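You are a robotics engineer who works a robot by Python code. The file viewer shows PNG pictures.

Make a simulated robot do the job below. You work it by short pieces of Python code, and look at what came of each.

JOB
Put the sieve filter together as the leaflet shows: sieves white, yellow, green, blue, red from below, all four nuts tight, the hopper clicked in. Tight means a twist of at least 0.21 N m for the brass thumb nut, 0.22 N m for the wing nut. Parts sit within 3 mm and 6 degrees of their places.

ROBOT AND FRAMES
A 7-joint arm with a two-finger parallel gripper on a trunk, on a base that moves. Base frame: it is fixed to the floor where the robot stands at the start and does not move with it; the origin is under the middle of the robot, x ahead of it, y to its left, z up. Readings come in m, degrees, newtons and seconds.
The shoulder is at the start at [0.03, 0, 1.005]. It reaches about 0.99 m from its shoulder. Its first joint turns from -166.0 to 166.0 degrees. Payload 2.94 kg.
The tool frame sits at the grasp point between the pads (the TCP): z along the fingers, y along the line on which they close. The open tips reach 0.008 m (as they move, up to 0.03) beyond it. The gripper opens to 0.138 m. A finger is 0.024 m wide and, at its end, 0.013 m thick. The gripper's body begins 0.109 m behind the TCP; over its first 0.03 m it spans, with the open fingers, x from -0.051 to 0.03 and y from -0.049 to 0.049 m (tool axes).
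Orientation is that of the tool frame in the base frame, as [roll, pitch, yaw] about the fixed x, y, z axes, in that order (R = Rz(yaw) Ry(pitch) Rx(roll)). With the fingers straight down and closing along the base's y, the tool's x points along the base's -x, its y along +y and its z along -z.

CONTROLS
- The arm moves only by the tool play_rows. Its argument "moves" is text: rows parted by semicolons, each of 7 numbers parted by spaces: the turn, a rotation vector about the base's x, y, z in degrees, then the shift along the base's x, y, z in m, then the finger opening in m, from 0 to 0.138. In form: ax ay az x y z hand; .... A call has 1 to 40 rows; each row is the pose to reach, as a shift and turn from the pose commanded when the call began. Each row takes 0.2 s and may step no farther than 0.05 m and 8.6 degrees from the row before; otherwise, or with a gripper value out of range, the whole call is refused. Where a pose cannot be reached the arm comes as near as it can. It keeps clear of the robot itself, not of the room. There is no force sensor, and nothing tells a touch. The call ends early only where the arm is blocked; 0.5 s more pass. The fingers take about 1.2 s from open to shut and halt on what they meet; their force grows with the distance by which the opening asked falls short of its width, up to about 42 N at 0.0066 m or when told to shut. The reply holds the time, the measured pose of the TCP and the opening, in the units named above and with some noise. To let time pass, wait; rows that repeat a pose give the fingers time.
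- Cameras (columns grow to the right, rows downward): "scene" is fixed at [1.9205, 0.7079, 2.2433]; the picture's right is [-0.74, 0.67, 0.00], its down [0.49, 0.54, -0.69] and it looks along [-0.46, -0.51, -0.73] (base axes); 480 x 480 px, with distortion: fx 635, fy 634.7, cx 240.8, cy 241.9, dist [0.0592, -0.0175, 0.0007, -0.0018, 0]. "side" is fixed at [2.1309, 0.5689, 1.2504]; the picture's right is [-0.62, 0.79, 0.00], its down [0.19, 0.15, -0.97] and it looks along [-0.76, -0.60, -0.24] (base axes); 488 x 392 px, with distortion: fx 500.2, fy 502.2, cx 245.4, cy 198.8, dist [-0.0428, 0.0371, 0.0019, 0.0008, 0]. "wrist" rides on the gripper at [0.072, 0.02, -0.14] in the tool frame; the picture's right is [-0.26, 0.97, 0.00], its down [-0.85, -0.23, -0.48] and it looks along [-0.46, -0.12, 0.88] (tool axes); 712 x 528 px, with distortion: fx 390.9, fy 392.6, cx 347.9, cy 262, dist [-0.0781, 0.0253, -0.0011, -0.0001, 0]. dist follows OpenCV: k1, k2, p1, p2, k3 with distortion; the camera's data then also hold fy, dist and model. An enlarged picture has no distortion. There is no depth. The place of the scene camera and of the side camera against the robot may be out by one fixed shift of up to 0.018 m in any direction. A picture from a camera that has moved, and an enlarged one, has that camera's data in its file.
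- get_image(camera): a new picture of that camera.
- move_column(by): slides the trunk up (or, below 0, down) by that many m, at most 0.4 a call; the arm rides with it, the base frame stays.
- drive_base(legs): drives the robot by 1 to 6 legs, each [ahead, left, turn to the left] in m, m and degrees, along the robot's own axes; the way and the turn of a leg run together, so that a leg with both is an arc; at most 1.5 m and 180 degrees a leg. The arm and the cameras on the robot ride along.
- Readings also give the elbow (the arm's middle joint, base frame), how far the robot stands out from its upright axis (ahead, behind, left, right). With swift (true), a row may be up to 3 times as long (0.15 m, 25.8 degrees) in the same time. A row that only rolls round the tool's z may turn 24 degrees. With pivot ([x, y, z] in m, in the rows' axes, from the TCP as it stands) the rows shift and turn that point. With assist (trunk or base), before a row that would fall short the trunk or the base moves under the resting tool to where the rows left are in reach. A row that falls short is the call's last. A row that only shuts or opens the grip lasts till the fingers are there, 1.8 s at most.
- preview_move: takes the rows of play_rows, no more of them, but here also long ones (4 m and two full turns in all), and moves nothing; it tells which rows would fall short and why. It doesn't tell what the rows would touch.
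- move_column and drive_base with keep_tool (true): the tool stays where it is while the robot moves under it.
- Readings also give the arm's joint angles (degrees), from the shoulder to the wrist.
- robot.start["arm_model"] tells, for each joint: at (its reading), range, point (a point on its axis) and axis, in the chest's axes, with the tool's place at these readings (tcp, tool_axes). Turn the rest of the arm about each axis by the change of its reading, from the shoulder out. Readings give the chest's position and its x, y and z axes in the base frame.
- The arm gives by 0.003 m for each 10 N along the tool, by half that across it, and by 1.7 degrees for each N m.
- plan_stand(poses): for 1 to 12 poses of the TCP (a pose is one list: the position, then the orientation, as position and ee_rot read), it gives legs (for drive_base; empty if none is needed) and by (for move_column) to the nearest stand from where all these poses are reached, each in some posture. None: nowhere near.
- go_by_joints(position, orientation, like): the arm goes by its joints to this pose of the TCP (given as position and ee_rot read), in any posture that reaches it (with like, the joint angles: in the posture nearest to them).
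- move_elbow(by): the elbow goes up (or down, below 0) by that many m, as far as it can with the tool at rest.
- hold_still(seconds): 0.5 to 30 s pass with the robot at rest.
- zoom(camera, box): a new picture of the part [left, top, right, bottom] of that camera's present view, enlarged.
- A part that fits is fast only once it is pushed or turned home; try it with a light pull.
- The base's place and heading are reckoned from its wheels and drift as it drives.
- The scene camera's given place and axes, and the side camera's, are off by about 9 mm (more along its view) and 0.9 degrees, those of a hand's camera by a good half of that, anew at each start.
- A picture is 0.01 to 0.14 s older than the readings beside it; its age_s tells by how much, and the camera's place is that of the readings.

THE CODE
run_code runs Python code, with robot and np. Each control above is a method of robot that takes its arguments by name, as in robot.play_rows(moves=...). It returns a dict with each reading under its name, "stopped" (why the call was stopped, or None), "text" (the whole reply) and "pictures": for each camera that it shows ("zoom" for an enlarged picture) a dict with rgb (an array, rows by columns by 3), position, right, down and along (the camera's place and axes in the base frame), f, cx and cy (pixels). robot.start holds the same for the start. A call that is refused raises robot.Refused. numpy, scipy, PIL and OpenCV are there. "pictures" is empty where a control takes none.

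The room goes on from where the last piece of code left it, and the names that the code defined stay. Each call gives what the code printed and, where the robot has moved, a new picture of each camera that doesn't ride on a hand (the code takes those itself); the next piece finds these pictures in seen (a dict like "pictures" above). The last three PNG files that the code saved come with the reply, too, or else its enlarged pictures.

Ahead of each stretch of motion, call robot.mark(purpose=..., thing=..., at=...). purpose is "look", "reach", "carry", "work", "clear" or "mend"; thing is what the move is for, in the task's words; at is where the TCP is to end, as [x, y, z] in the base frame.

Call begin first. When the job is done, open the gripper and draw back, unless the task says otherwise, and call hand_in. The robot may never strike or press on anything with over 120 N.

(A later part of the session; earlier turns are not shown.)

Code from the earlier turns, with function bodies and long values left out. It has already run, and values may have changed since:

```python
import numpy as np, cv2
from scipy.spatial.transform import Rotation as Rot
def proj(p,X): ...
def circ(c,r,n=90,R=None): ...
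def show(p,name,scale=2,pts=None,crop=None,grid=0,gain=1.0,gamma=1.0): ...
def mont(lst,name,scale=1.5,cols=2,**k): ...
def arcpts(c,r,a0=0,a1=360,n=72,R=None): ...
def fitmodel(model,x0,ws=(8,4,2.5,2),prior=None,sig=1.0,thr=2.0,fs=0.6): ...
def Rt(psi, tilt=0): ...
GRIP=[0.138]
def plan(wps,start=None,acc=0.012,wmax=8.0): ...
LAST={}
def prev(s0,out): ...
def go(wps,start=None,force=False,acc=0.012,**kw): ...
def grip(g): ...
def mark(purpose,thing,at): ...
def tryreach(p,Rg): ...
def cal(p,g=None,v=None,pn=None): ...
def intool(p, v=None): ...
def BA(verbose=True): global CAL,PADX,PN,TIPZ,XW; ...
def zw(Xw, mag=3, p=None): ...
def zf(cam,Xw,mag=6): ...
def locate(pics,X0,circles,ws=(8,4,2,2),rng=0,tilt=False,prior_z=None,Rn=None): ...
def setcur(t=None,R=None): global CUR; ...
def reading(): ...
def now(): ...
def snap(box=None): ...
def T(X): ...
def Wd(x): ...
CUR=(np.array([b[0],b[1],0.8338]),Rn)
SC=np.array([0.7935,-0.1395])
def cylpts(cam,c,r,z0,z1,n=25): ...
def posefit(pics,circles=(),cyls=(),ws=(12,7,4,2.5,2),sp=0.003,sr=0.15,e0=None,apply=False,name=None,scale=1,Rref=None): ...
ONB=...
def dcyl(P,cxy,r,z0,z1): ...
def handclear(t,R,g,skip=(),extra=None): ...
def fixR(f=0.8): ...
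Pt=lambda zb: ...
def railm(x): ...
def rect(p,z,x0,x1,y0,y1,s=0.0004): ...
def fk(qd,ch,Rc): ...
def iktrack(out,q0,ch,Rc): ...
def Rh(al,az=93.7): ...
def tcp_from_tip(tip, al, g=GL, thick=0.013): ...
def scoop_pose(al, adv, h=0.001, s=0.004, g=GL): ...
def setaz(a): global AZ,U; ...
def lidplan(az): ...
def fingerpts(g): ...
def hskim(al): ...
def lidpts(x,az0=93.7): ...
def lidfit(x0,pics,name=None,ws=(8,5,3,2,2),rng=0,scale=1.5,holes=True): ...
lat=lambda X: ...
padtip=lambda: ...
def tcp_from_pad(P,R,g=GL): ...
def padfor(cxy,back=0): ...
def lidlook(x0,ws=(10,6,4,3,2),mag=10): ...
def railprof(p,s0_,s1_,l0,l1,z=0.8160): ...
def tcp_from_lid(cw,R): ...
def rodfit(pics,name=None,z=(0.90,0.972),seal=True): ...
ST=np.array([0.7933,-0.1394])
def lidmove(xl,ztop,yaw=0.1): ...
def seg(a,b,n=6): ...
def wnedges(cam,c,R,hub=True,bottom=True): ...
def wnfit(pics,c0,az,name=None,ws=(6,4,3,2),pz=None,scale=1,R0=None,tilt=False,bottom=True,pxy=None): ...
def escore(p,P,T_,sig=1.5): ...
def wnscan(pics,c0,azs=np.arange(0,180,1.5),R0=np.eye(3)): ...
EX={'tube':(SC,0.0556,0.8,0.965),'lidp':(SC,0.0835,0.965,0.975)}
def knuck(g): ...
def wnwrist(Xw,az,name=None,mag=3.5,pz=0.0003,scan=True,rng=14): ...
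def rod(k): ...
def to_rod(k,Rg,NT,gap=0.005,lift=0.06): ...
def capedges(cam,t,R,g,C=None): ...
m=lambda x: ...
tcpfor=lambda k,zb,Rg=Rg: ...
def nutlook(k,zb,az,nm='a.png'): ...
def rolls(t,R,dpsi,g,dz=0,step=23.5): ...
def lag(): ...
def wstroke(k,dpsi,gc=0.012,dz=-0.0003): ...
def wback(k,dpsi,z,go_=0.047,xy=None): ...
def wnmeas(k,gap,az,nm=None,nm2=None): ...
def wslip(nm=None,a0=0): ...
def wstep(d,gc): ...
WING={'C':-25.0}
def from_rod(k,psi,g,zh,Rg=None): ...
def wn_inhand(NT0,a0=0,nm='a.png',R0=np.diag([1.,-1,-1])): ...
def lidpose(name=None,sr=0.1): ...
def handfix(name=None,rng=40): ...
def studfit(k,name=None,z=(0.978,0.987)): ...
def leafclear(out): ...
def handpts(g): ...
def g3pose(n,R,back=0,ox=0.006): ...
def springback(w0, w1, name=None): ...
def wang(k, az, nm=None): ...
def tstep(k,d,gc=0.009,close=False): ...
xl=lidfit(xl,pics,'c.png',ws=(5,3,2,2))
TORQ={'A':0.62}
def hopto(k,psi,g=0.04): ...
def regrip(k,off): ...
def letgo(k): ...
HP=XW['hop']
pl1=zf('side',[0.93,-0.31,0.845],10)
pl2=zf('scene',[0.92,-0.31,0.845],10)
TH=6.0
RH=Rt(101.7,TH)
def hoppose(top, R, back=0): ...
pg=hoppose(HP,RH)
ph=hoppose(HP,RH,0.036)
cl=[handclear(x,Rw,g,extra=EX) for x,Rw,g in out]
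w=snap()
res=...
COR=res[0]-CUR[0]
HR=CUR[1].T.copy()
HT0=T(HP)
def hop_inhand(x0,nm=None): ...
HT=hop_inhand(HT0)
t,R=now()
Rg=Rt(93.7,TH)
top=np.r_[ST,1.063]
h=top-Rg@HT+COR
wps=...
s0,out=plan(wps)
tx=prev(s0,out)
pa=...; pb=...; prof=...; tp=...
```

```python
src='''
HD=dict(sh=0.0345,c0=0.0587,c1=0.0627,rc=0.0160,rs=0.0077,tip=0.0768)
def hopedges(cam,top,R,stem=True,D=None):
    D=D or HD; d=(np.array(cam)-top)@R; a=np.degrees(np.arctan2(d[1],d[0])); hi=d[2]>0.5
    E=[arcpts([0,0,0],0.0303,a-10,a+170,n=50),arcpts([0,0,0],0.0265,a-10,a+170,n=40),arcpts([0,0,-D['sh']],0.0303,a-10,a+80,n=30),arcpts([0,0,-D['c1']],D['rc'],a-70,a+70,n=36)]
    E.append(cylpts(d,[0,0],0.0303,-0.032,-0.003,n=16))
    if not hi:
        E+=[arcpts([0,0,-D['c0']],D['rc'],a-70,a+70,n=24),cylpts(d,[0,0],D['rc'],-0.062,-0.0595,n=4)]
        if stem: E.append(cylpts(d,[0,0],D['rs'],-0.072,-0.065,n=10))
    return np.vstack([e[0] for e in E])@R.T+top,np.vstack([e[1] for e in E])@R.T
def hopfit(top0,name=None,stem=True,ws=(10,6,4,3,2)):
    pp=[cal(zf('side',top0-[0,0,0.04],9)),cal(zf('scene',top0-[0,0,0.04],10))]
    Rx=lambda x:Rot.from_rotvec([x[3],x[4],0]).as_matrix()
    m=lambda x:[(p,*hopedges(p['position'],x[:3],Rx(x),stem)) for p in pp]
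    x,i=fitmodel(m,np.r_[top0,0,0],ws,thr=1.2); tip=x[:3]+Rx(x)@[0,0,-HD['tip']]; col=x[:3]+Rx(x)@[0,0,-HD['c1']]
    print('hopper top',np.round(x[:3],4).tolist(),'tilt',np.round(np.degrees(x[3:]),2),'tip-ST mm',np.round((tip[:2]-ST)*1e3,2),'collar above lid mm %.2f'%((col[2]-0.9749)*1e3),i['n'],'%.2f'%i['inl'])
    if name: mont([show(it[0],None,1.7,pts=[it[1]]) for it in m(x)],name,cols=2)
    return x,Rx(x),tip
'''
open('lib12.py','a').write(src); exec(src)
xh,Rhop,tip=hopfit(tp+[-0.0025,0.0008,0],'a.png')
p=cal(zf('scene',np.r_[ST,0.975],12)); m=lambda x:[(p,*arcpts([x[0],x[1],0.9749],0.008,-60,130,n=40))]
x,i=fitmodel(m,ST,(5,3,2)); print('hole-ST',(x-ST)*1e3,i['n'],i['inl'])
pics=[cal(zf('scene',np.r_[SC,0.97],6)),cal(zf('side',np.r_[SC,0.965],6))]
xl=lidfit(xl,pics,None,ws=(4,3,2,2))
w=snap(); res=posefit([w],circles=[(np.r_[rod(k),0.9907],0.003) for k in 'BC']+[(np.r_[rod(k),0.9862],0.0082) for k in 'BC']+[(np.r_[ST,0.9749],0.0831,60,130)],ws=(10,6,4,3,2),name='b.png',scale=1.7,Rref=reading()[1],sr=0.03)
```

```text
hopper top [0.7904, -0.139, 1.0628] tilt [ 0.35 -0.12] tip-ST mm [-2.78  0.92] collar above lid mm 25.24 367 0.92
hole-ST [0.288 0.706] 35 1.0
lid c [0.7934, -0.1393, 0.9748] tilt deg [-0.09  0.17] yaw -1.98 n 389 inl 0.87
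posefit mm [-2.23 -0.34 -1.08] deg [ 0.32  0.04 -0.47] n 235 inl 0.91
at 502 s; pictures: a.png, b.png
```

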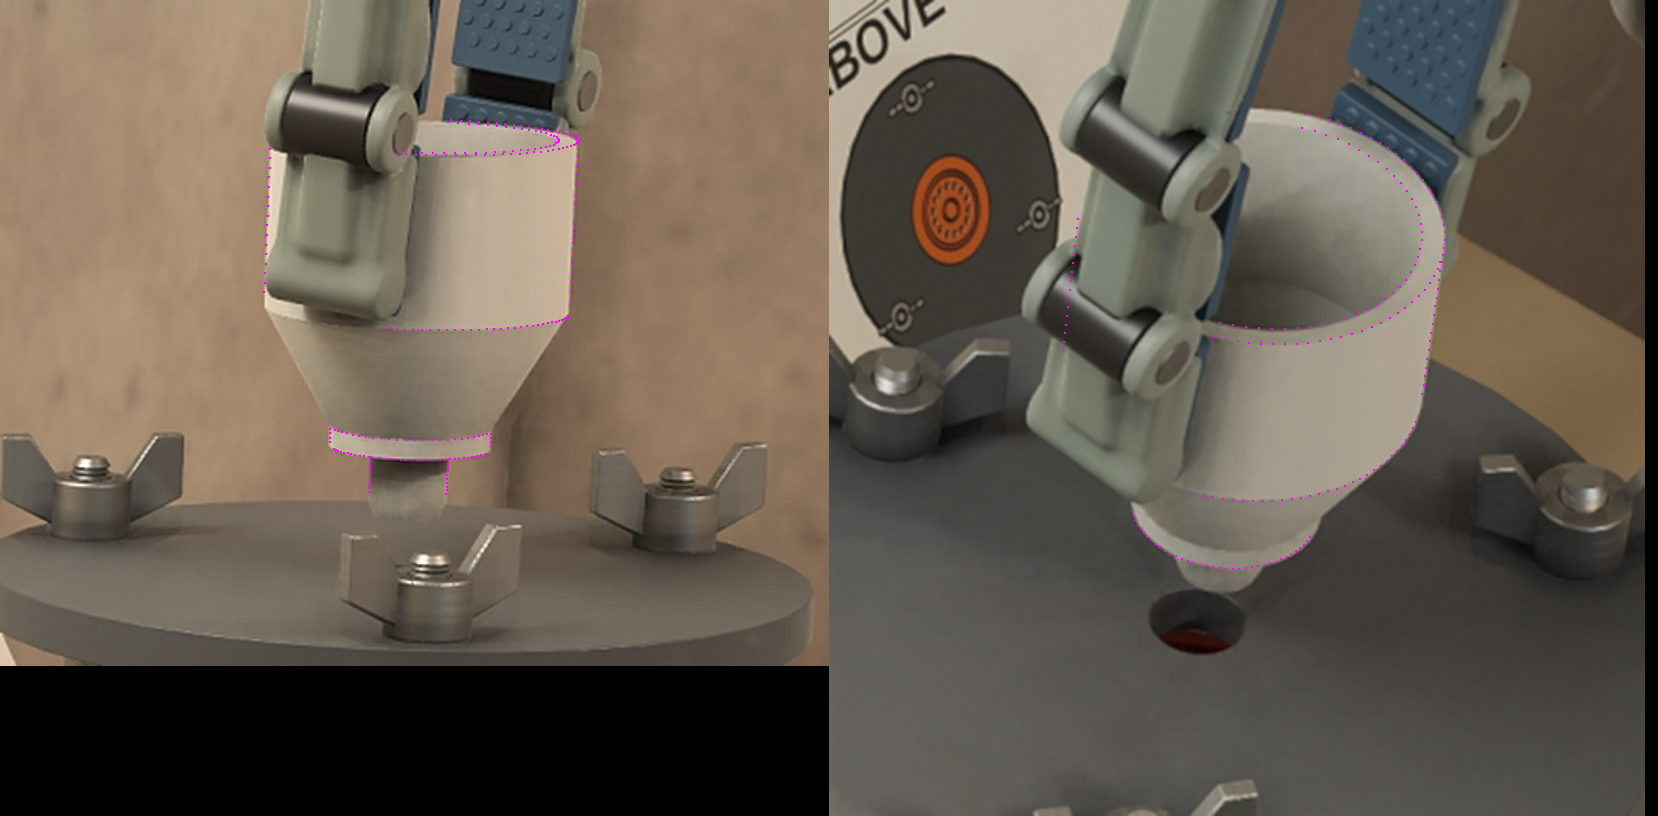

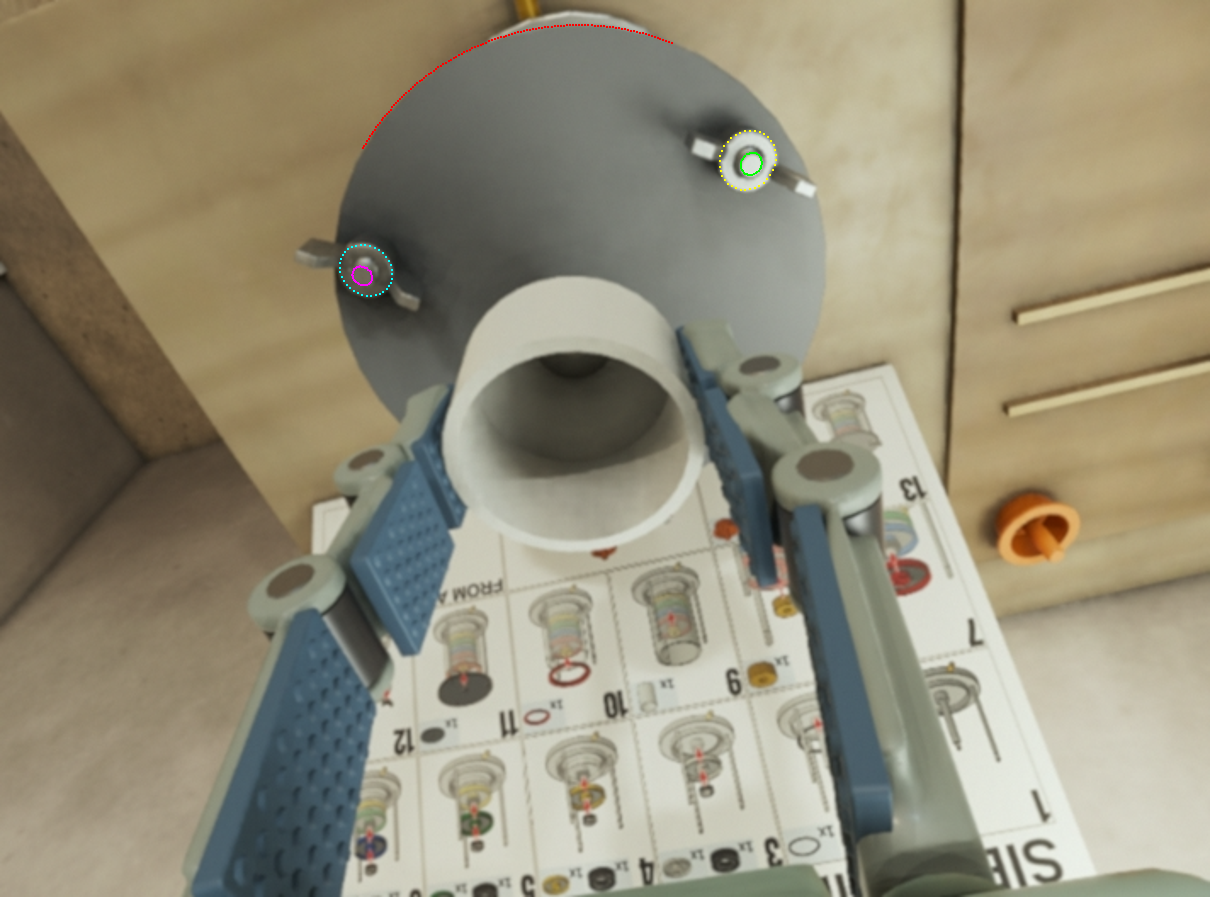

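```python
HOLE=ST+[0.0001,0.0003]
def hopmove(xh,Rhop,collar):
    t,R=now(); Q=Rhop.T; return np.r_[HOLE,0.9749+collar+HD['c1']]+Q@(t-xh[:3]),Q@R
p1,Rn=hopmove(xh,Rhop,0.0155)
go([dict(p=p1,R=Rn,v=0.005)],acc=0.006)
xh,Rhop,tip=hopfit(np.r_[HOLE,0.9749+0.0155+HD['c1']],'a.png',ws=(6,4,3,2))
```

```text
t 502.9 cmd [ 0.796 -0.138  1.053] yaw 93.7 | read-cmd mm [-2.4 -0.2 -0.4] deg [-0.09 -0.18 -0.21] gap 0.0592 q [37.4, 25.5, -20.8, 94.0, 15.6, 58.2, -51.7] chest 1.1459
hopper top [0.7934, -0.1392, 1.0536] tilt [-0.4  -0.06] tip-ST mm [ 0.22 -0.36] collar above lid mm 16.04 353 0.91
at 503 s; pictures: scene, side, a.png
```

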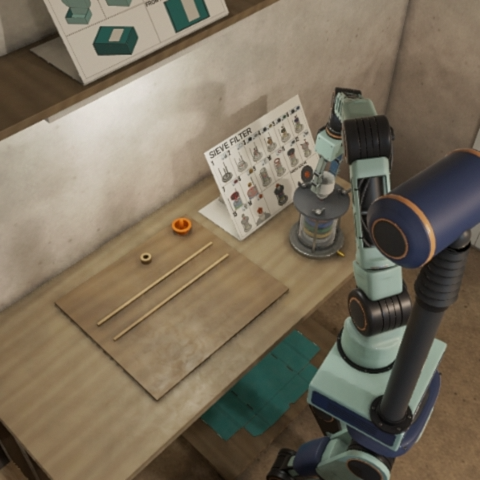

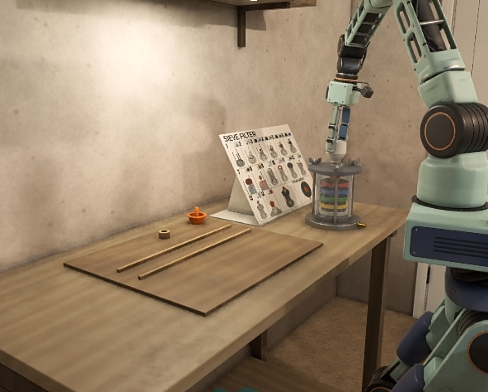

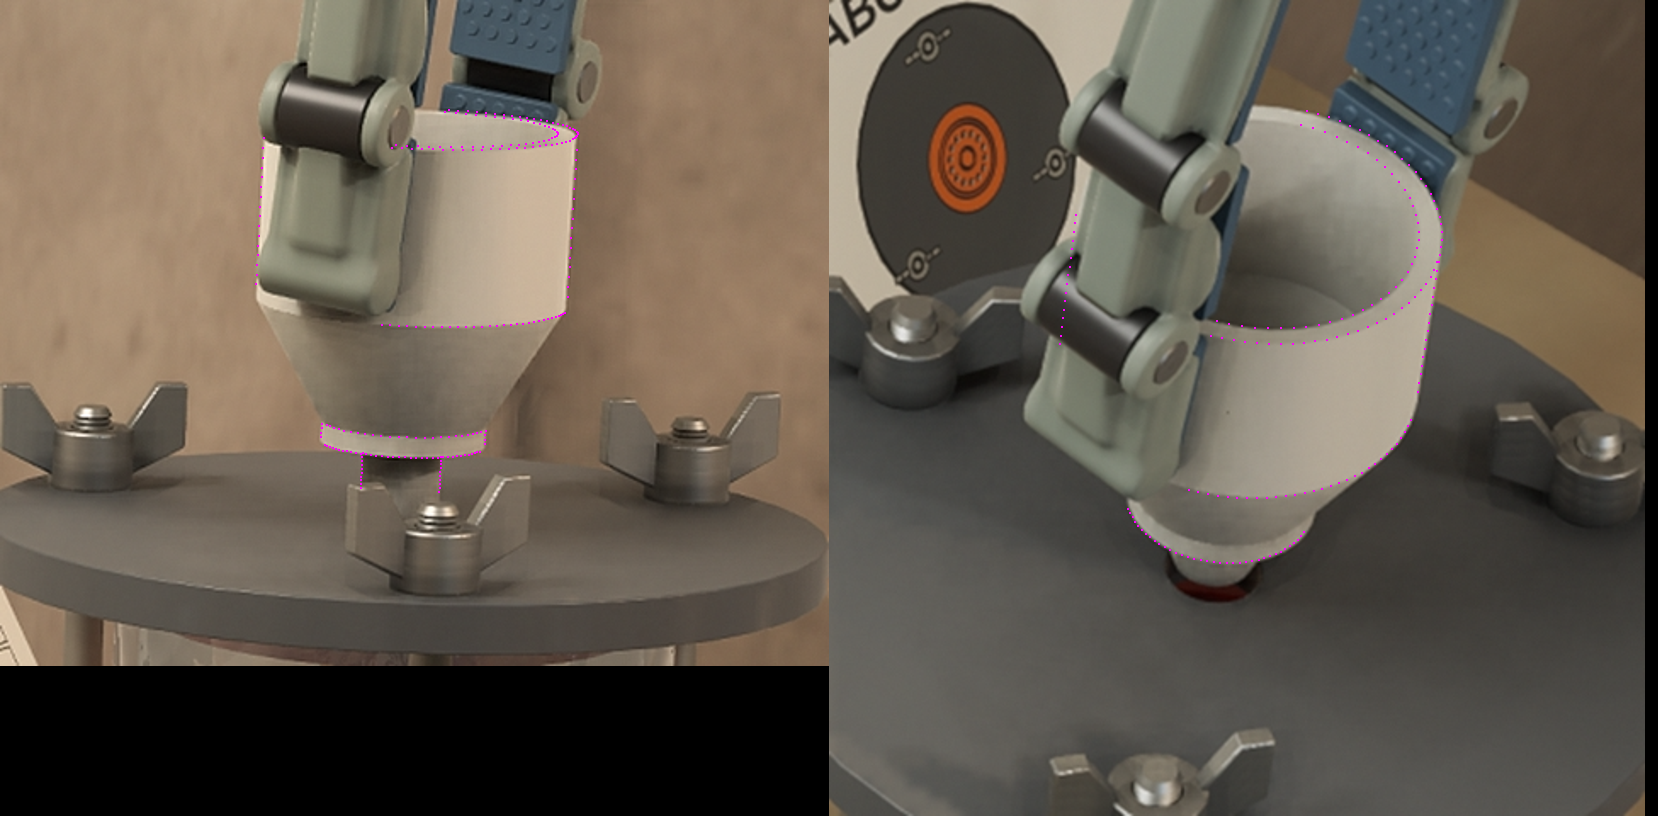

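```python
Rh2=Rot.from_rotvec([0.5*xh[3],0.5*xh[4],0]).as_matrix(); xh2=xh.copy(); xh2[:3]=tip-Rh2@[0,0,-HD['tip']]
p1,Rn=hopmove(xh2,Rh2,0.0145); PSEAT,_=hopmove(xh2,Rh2,0.0)
mark('work','white hopper',PSEAT)
go([dict(p=p1,R=Rn,v=0.002,b=0.001),dict(p=PSEAT-[0,0,0.0015],v=0.004)],acc=0.006)
xh,Rhop,tip=hopfit(np.r_[HOLE,0.9749+0.0015+HD['c1']],'a.png',stem=False,ws=(12,8,5,3,2))
HT1=hop_inhand(HT)
```

```text
t 504.1 cmd [ 0.796 -0.137  1.036] yaw 93.7 | read-cmd mm [-2.   1.3  2. ] deg [-0.24 -0.08 -0.04] gap 0.0592 q [37.6, 26.5, -20.5, 95.3, 16.1, 56.0, -52.3] chest 1.146
hopper top [0.7938, -0.1385, 1.0384] tilt [-0.13 -0.05] tip-ST mm [0.57 0.69] collar above lid mm 0.76 330 0.82
hopper top in tool mm [-2.16  0.02  0.23] 114 0.96
at 504 s; pictures: scene, side, a.png
```

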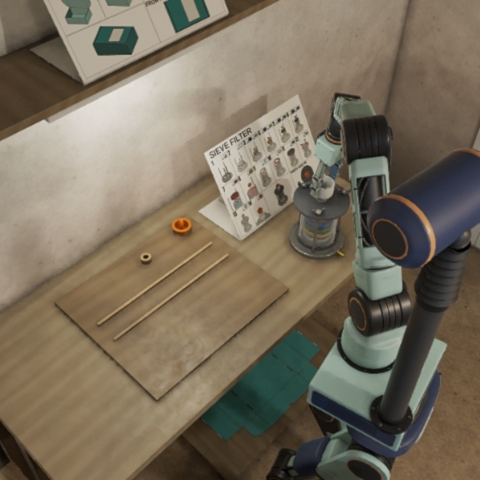

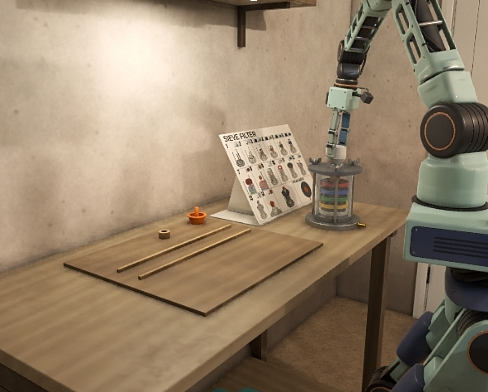

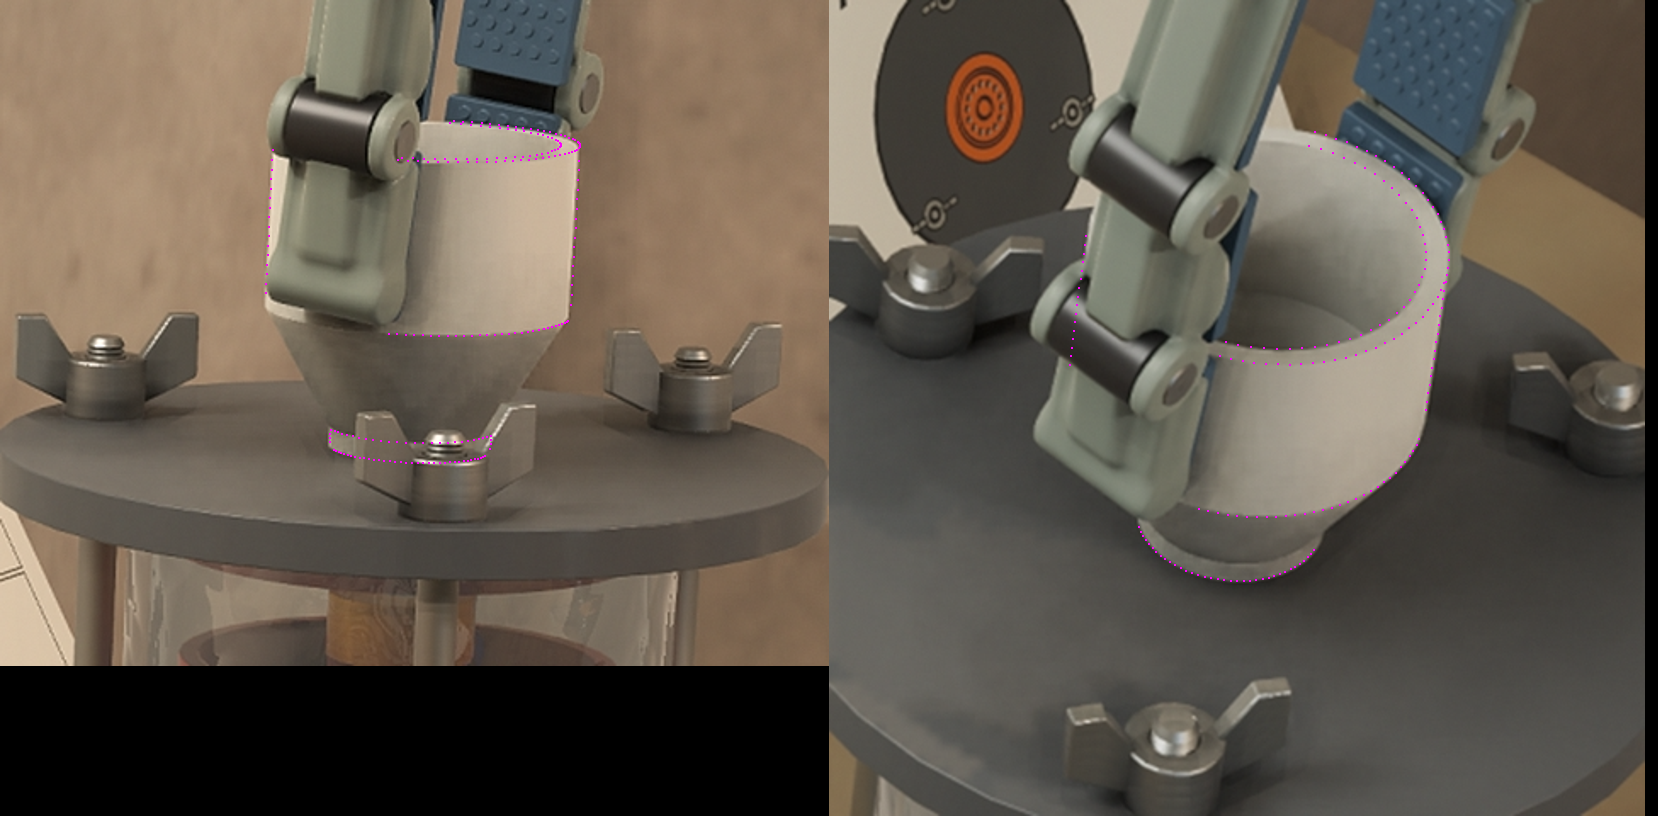

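```python
ref=zf('side',np.r_[HOLE,1.0],9)
go([dict(p=PSEAT-[0,0.0003,0.0075],v=0.003)],acc=0.006)
xh,Rhop,tip=hopfit(np.r_[HOLE,0.9749+HD['c1']],'a.png',stem=False,ws=(8,5,3,2))
HT1=hop_inhand(HT)
def vshift(a,b,X,half=(40,22)):
    # vertical shift (mm, up +) of the picture patch round world point X, between two like pictures
    pc=cal(a); u,v=proj(pc,X)[0].astype(int); s=abs(proj(pc,np.array(X)+[0,0,0.001])[0,1]-proj(pc,X)[0,1])
    A=cv2.cvtColor(a['rgb'],cv2.COLOR_RGB2GRAY).astype(np.float32); B=cv2.cvtColor(b['rgb'],cv2.COLOR_RGB2GRAY).astype(np.float32)
    Tm=A[v-half[1]:v+half[1],u-half[0]:u+half[0]]; S=B[v-half[1]-25:v+half[1]+25,u-half[0]-8:u+half[0]+8]
    r=cv2.matchTemplate(S,Tm,cv2.TM_CCOEFF_NORMED); j,i=np.unravel_index(np.argmax(r),r.shape); j=int(np.clip(j,1,r.shape[0]-2))
    d=0.5*(r[j-1,i]-r[j+1,i])/(r[j-1,i]-2*r[j,i]+r[j+1,i]); return -(j+d-25)/s
XSH=np.r_[HOLE+0.0303*np.array([np.cos(1.35),np.sin(1.35)]),0.9749+HD['c1']-HD['sh']]
pr=zf('side',np.r_[HOLE,1.0],9); print('shoulder moved mm %.2f'%vshift(ref,pr,XSH))
```

```text
t 505.0 cmd [ 0.796 -0.137  1.03 ] yaw 93.7 | read-cmd mm [-2.1  1.1  7.6] deg [-0.52 -0.02 -0.11] gap 0.0592 q [37.7, 26.7, -20.4, 95.2, 16.2, 55.8, -52.4] chest 1.1448
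hopper top [0.7935, -0.1389, 1.0378] tilt [-0.12 -0.05] tip-ST mm [0.26 0.39] collar above lid mm 0.21 316 0.83
hopper top in tool mm [-2.3  -0.02  0.38] 122 0.89
shoulder moved mm -0.38
at 505 s; pictures: scene, side, a.png
```

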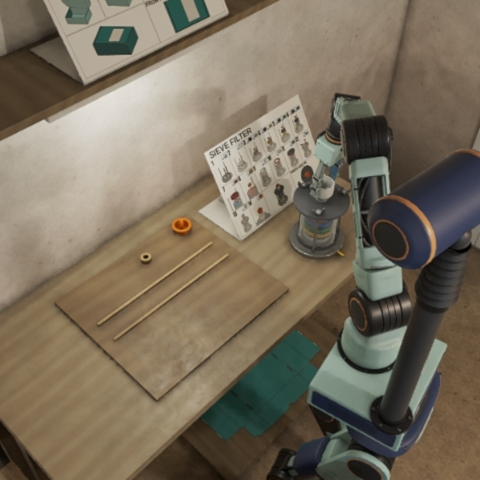

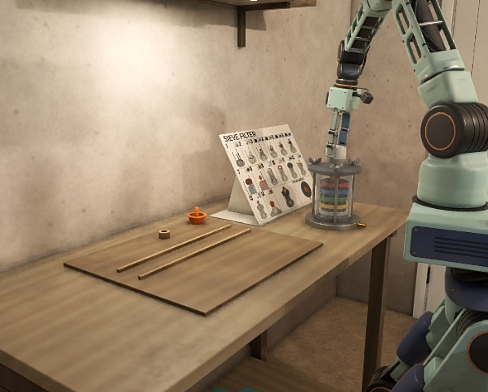

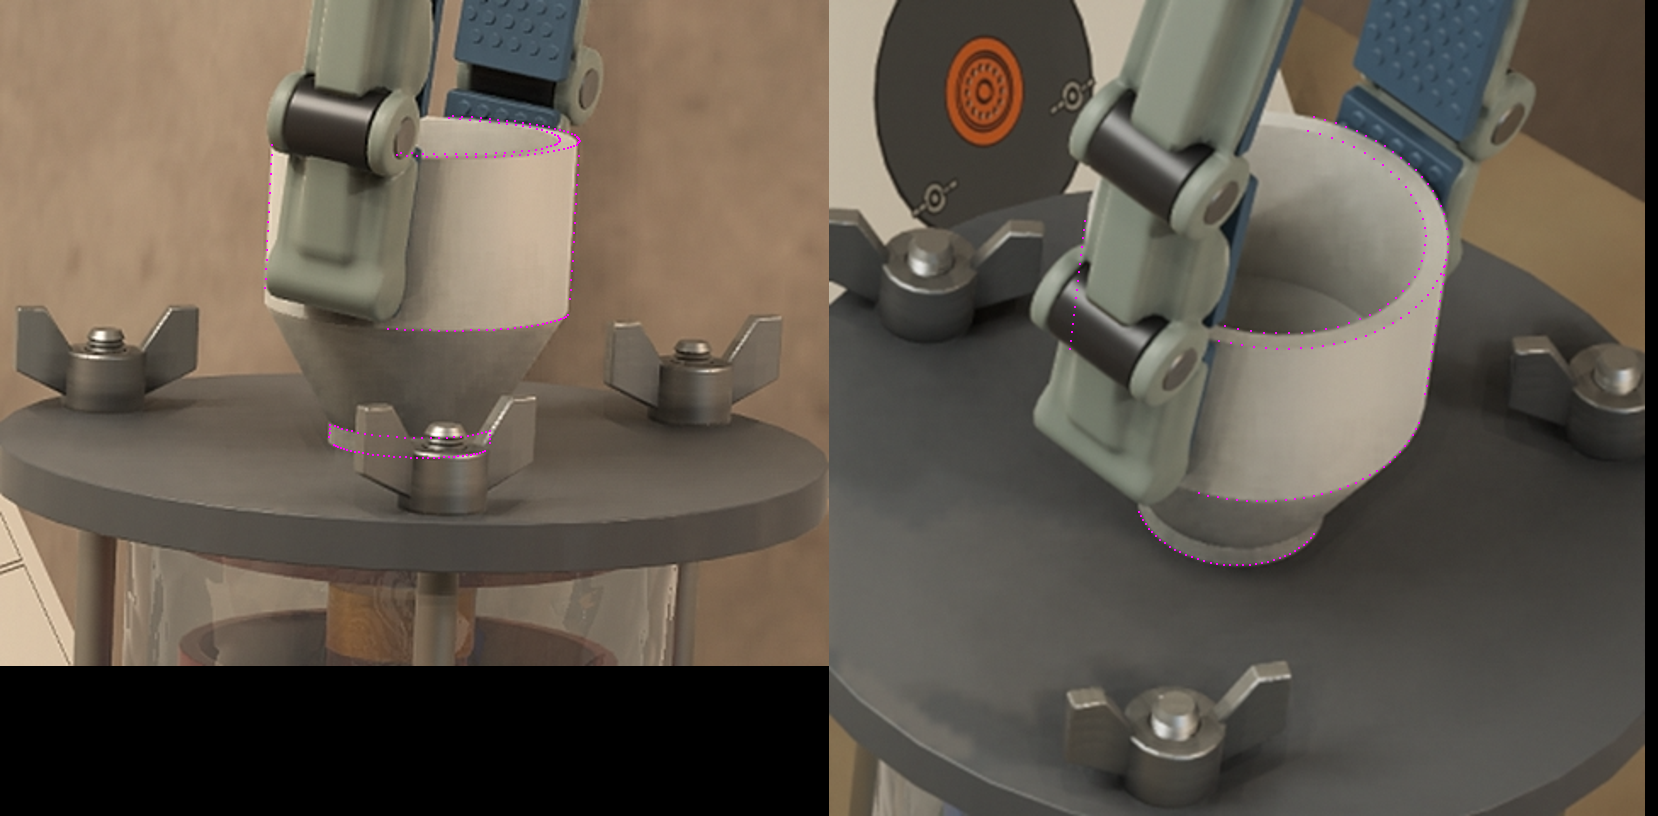

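```python
go([dict(p=PSEAT+[0,-0.0003,0.0030],v=0.003)],acc=0.006)
pu=zf('side',np.r_[HOLE,1.0],9); print('shoulder moved mm %.2f'%vshift(pr,pu,XSH))
xh,Rhop,tip=hopfit(np.r_[HOLE,0.9749+0.001+HD['c1']],'a.png',stem=False,ws=(12,8,5,3,2))
HT1=hop_inhand(HT)
```

```text
t 506.0 cmd [ 0.796 -0.137  1.04 ] yaw 93.7 | read-cmd mm [-1.7  0.6 -3.2] deg [ 0.12 -0.08 -0.04] gap 0.0592 q [37.5, 26.6, -20.5, 95.0, 15.8, 56.3, -52.0] chest 1.1436
shoulder moved mm -0.01
hopper top [0.7935, -0.1389, 1.0379] tilt [ 0.02 -0.  ] tip-ST mm [0.23 0.57] collar above lid mm 0.26 311 0.83
hopper top in tool mm [-1.84  0.07 -0.16] 120 0.96
at 506 s; pictures: scene, side, a.png
```

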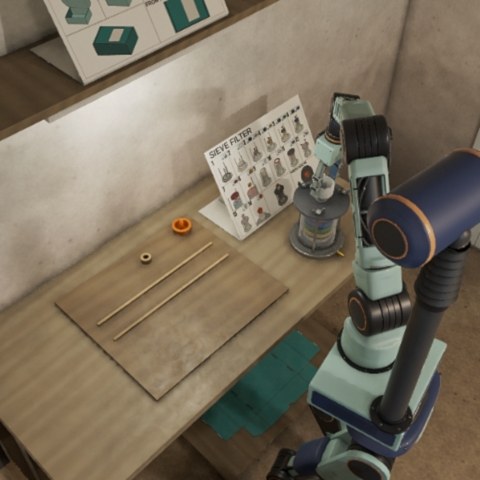

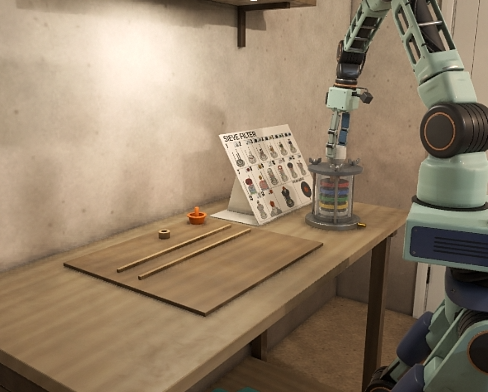

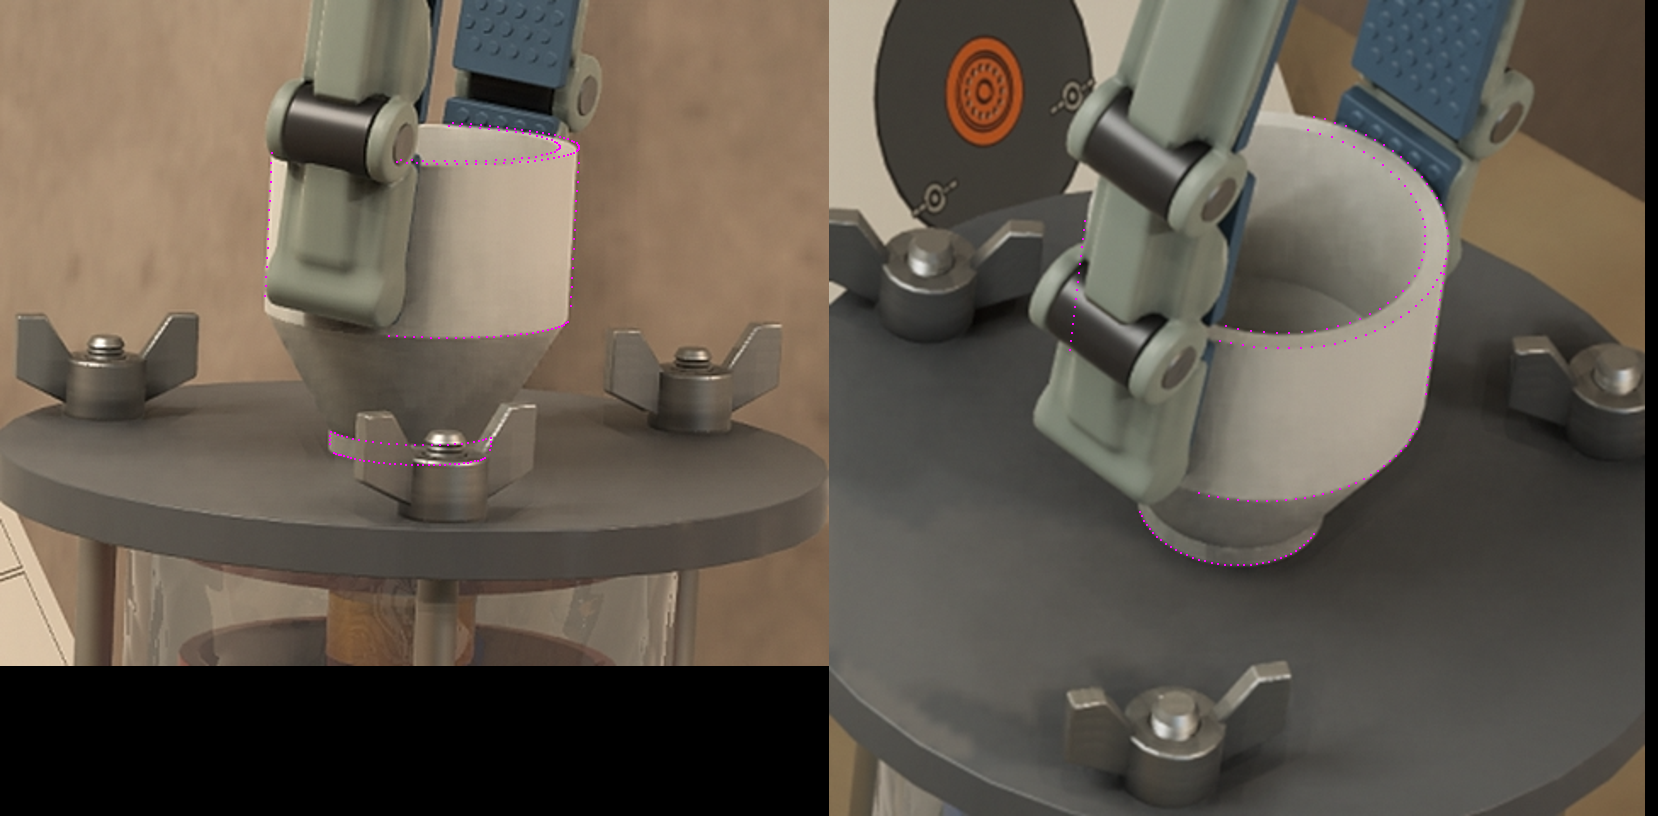

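```python
HTOP=np.r_[0.7935,-0.1390,1.0378]; EX['hopp']=(HTOP[:2],0.0303,0.975,1.0378)
BK=XW['basket']; TB=8.5; RB=Rt(89,TB)
def bkpose(fl,R,back=0):   # tool axis crosses the knob 14 mm above the flange; tips about 5 mm above the flange
    return np.array(fl)+[0,0,0.014]-R[:,2]*(0.0205+back)
pg=bkpose(BK,RB); ph=bkpose(BK,RB,0.03)
t,R=now()
wps=[dict(p=t-R[:,2]*0.05,v=0.028,b=0.018),dict(p=[0.93,-0.21,1.085],g=0.034,gat=0.7,b=0.06),dict(p=[1.085,-0.36,0.985],R=RB,b=0.06),dict(p=bkpose(BK,RB,0.06),b=0.02),dict(p=ph,v=0.022)]
GRIP[0]=0.078; s0,out=plan(wps); GRIP[0]=0.053
cl=[handclear(x,Rw,g,extra=EX) for x,Rw,g in out]; tx=prev(s0,out); print(len(out),tx,[c_[0] for c_ in cl],leafclear(out),tryreach(pg,RB))
print('lowest finger above flange',min((P@RB.T+pg)[:,2].min() for P in handpts(0.034).values())-BK[2])
if tx.startswith('every') and min(cl)[0]>0.005 and leafclear(out)>0.03:
    mark('clear','white hopper',wps[0]['p']); grip(0.078)
    mark('reach','orange basket',pg); go(wps)
    w=snap(); res=posefit([w,zw(BK,2.2,w)],circles=[(BK,0.030)],ws=(16,10,6,3,2),name='a.png',scale=1.1,Rref=reading()[1],sr=0.03)
    pa=cal(zf('side',BK+[0,0,0.005],12)); show(pa,'b.png',2.2,pts=[circ(BK,0.030,60),circ(BK-[0,0,0.003],0.0255,60),circ(np.r_[BK[:2],0.8078],0.022,60),circ(np.r_[BK[:2],0.857],0.0065,30),fingerpts(0.034)])
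    xh,Rhop,tip=hopfit(HTOP,'c.png',stem=False,ws=(5,3,2))
```

```text
17 every row is in reach [0.006, 0.0082, 0.0231, 0.022, 0.0266, 0.0748, 0.0898, 0.1101, 0.1383, 0.1683, 0.1525, 0.1198, 0.0854, 0.0565, 0.0363, 0.0197, 0.0141] 0.06545478069126032 every row is in reach
lowest finger above flange 0.002958384385617574
t 506.8 cmd [ 0.796 -0.137  1.04 ] yaw 93.7 | read-cmd mm [-0.9 -0.4  0.9] deg [ 0.03 -0.03 -0.11] gap 0.0778 q [37.5, 26.5, -20.5, 94.8, 15.7, 56.7, -51.9] chest 1.1438
t 510.8 cmd [ 1.085 -0.436  0.896] yaw 89.0 | read-cmd mm [-0.   1.2 -0.4] deg [ 0.09  0.18 -0.16] gap 0.0339 q [11.8, 68.9, -14.9, 40.5, 15.2, 63.5, -5.4] chest 1.1435
posefit mm [-1.55 -4.94 -3.21] deg [ 0.09  0.18 -0.16] n 115 inl 0.90
hopper top [0.7934, -0.1388, 1.0378] tilt [-0.17 -0.21] tip-ST mm [0.39 0.36] collar above lid mm 0.23 332 0.88
at 511 s; pictures: scene, side, a.png, b.png, c.png
```

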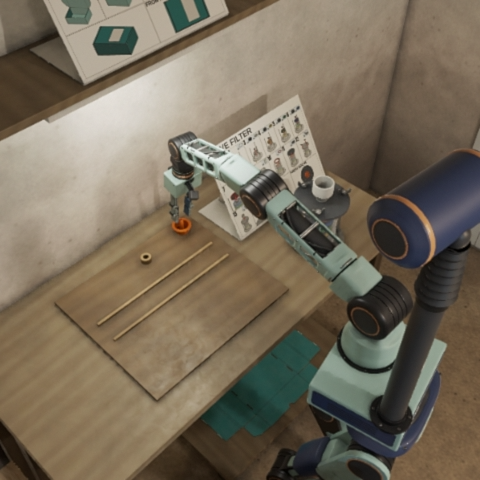

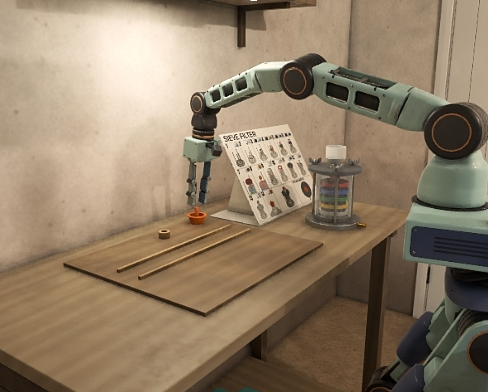

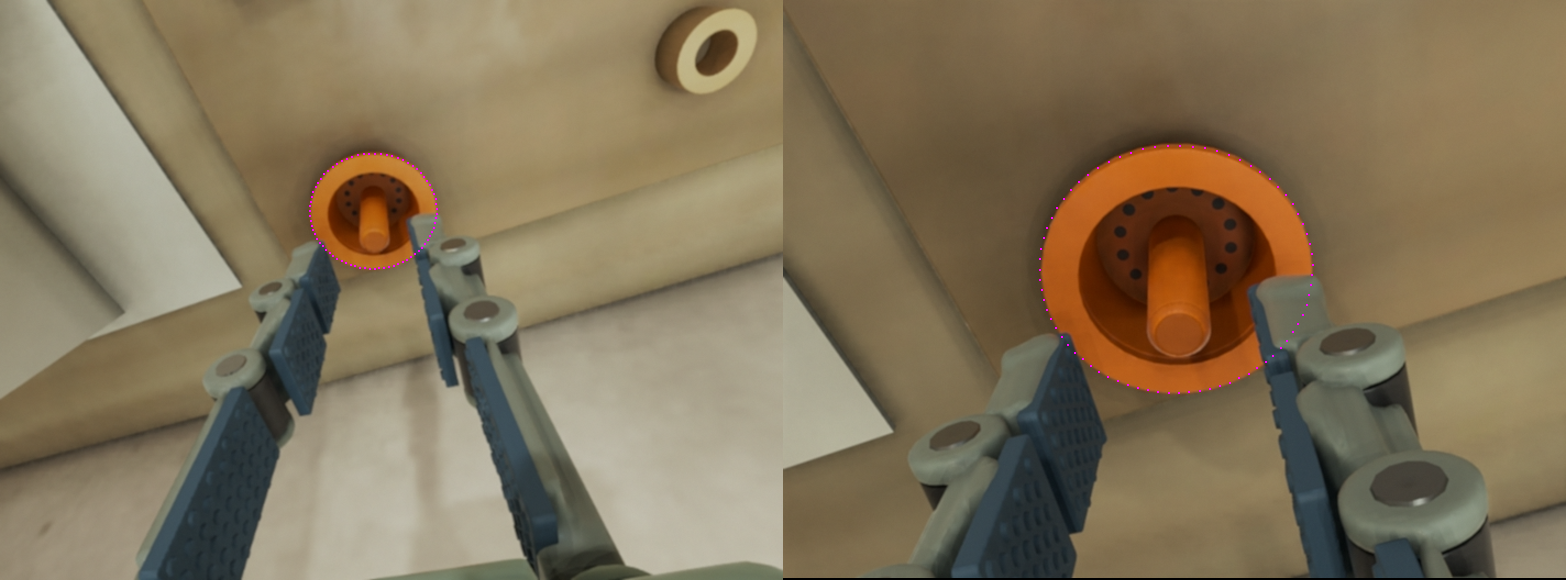

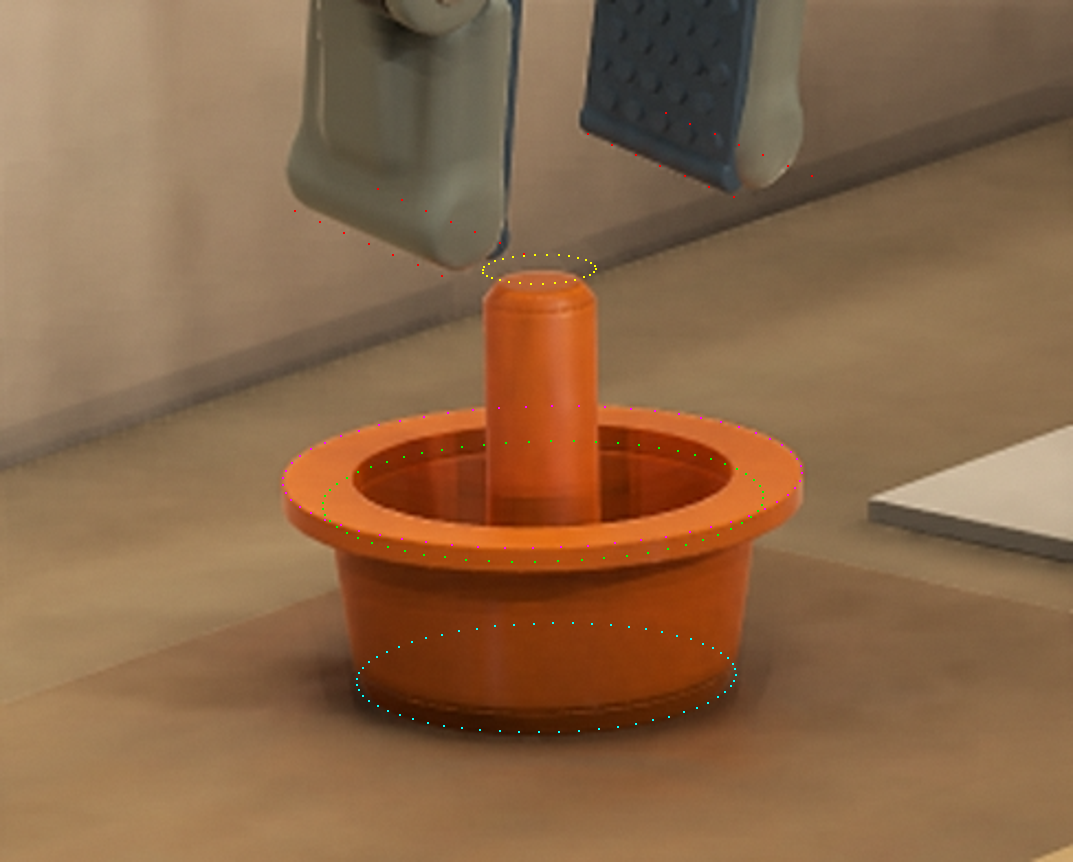

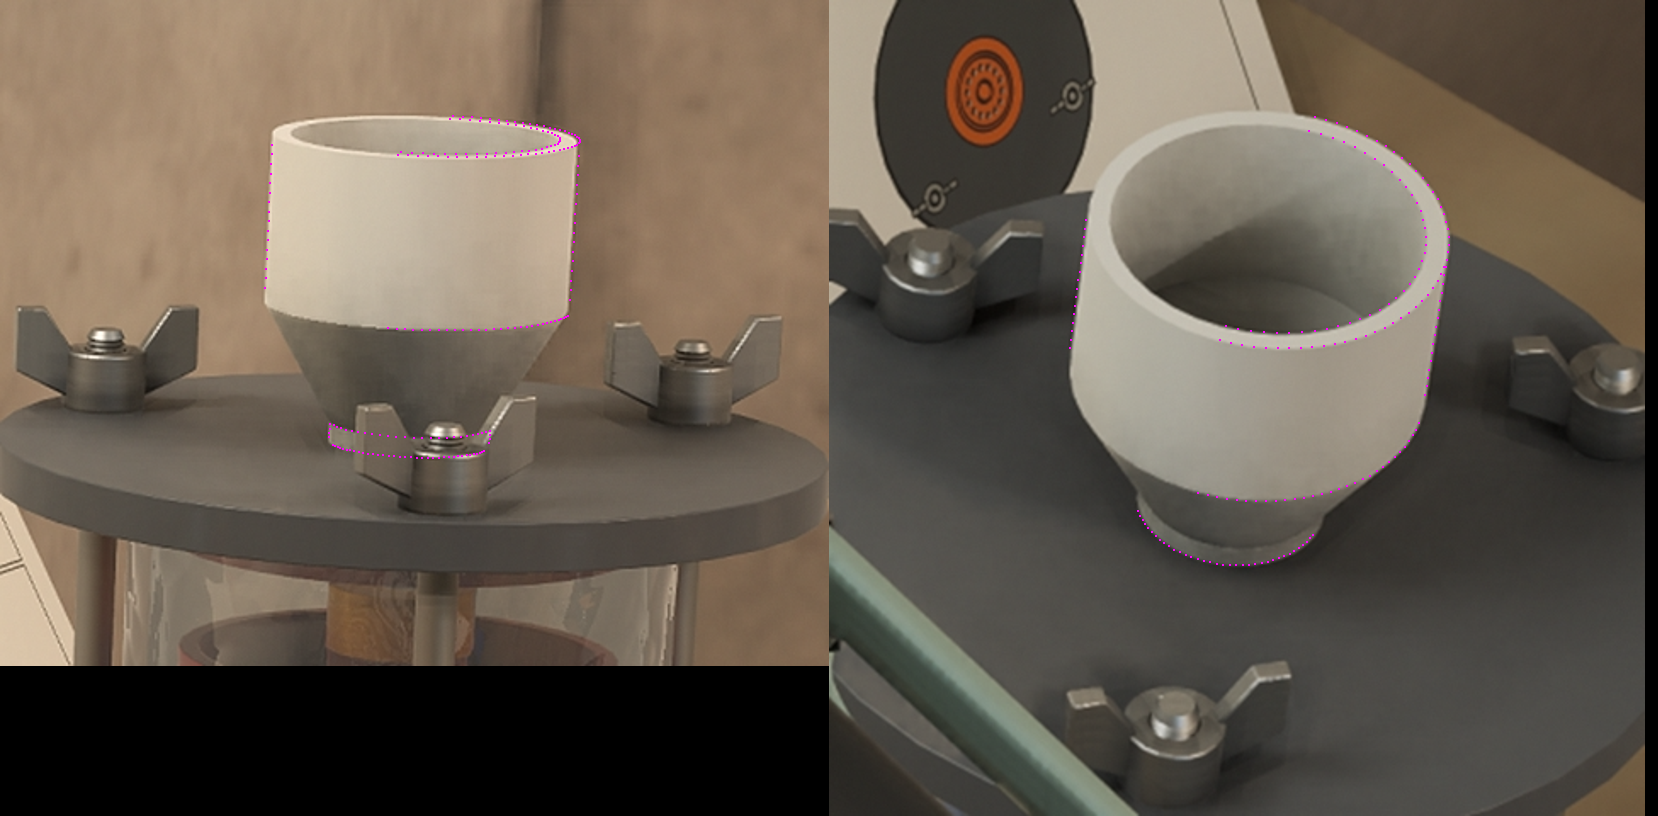

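```python
import inspect
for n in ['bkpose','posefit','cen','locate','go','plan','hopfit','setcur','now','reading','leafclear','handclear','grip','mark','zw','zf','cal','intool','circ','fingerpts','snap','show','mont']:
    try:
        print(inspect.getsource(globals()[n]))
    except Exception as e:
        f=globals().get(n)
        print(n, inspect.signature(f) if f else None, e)
print(CUR, now(), BK, RB, pg)
```

```text
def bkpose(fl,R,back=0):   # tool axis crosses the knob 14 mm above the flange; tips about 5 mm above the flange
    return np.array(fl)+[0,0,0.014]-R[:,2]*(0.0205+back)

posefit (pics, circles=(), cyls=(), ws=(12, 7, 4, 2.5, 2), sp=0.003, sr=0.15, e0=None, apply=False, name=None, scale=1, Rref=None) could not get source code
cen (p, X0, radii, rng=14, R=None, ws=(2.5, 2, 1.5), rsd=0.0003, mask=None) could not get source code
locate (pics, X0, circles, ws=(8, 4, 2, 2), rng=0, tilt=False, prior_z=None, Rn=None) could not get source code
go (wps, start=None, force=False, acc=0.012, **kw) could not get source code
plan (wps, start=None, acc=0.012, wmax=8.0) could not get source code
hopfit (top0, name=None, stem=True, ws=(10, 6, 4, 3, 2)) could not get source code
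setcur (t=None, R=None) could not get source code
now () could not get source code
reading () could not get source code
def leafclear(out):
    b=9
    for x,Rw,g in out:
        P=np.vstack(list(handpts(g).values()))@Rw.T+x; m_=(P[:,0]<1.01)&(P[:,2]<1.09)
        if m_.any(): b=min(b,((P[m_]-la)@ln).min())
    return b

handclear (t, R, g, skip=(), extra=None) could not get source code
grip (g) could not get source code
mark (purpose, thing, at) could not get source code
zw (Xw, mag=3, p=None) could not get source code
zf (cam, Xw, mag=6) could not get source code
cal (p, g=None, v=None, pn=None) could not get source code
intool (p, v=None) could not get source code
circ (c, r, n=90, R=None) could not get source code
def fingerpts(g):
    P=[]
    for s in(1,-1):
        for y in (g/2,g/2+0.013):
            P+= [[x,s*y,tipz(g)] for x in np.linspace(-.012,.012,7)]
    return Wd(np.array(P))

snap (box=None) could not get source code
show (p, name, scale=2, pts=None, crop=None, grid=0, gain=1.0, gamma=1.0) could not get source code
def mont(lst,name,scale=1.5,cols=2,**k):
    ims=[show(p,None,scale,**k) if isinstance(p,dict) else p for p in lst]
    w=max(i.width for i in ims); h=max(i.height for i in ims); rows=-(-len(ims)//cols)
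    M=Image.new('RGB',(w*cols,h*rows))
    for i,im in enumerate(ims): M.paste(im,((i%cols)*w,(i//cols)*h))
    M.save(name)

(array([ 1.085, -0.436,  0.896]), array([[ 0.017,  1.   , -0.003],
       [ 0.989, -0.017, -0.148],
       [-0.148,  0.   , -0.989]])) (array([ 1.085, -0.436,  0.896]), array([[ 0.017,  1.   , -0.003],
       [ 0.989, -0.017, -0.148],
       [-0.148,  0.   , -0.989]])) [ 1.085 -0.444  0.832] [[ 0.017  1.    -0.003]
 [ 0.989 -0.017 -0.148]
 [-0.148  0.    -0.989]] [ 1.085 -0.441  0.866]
at 511 s; pictures: none, as the robot has not moved
```

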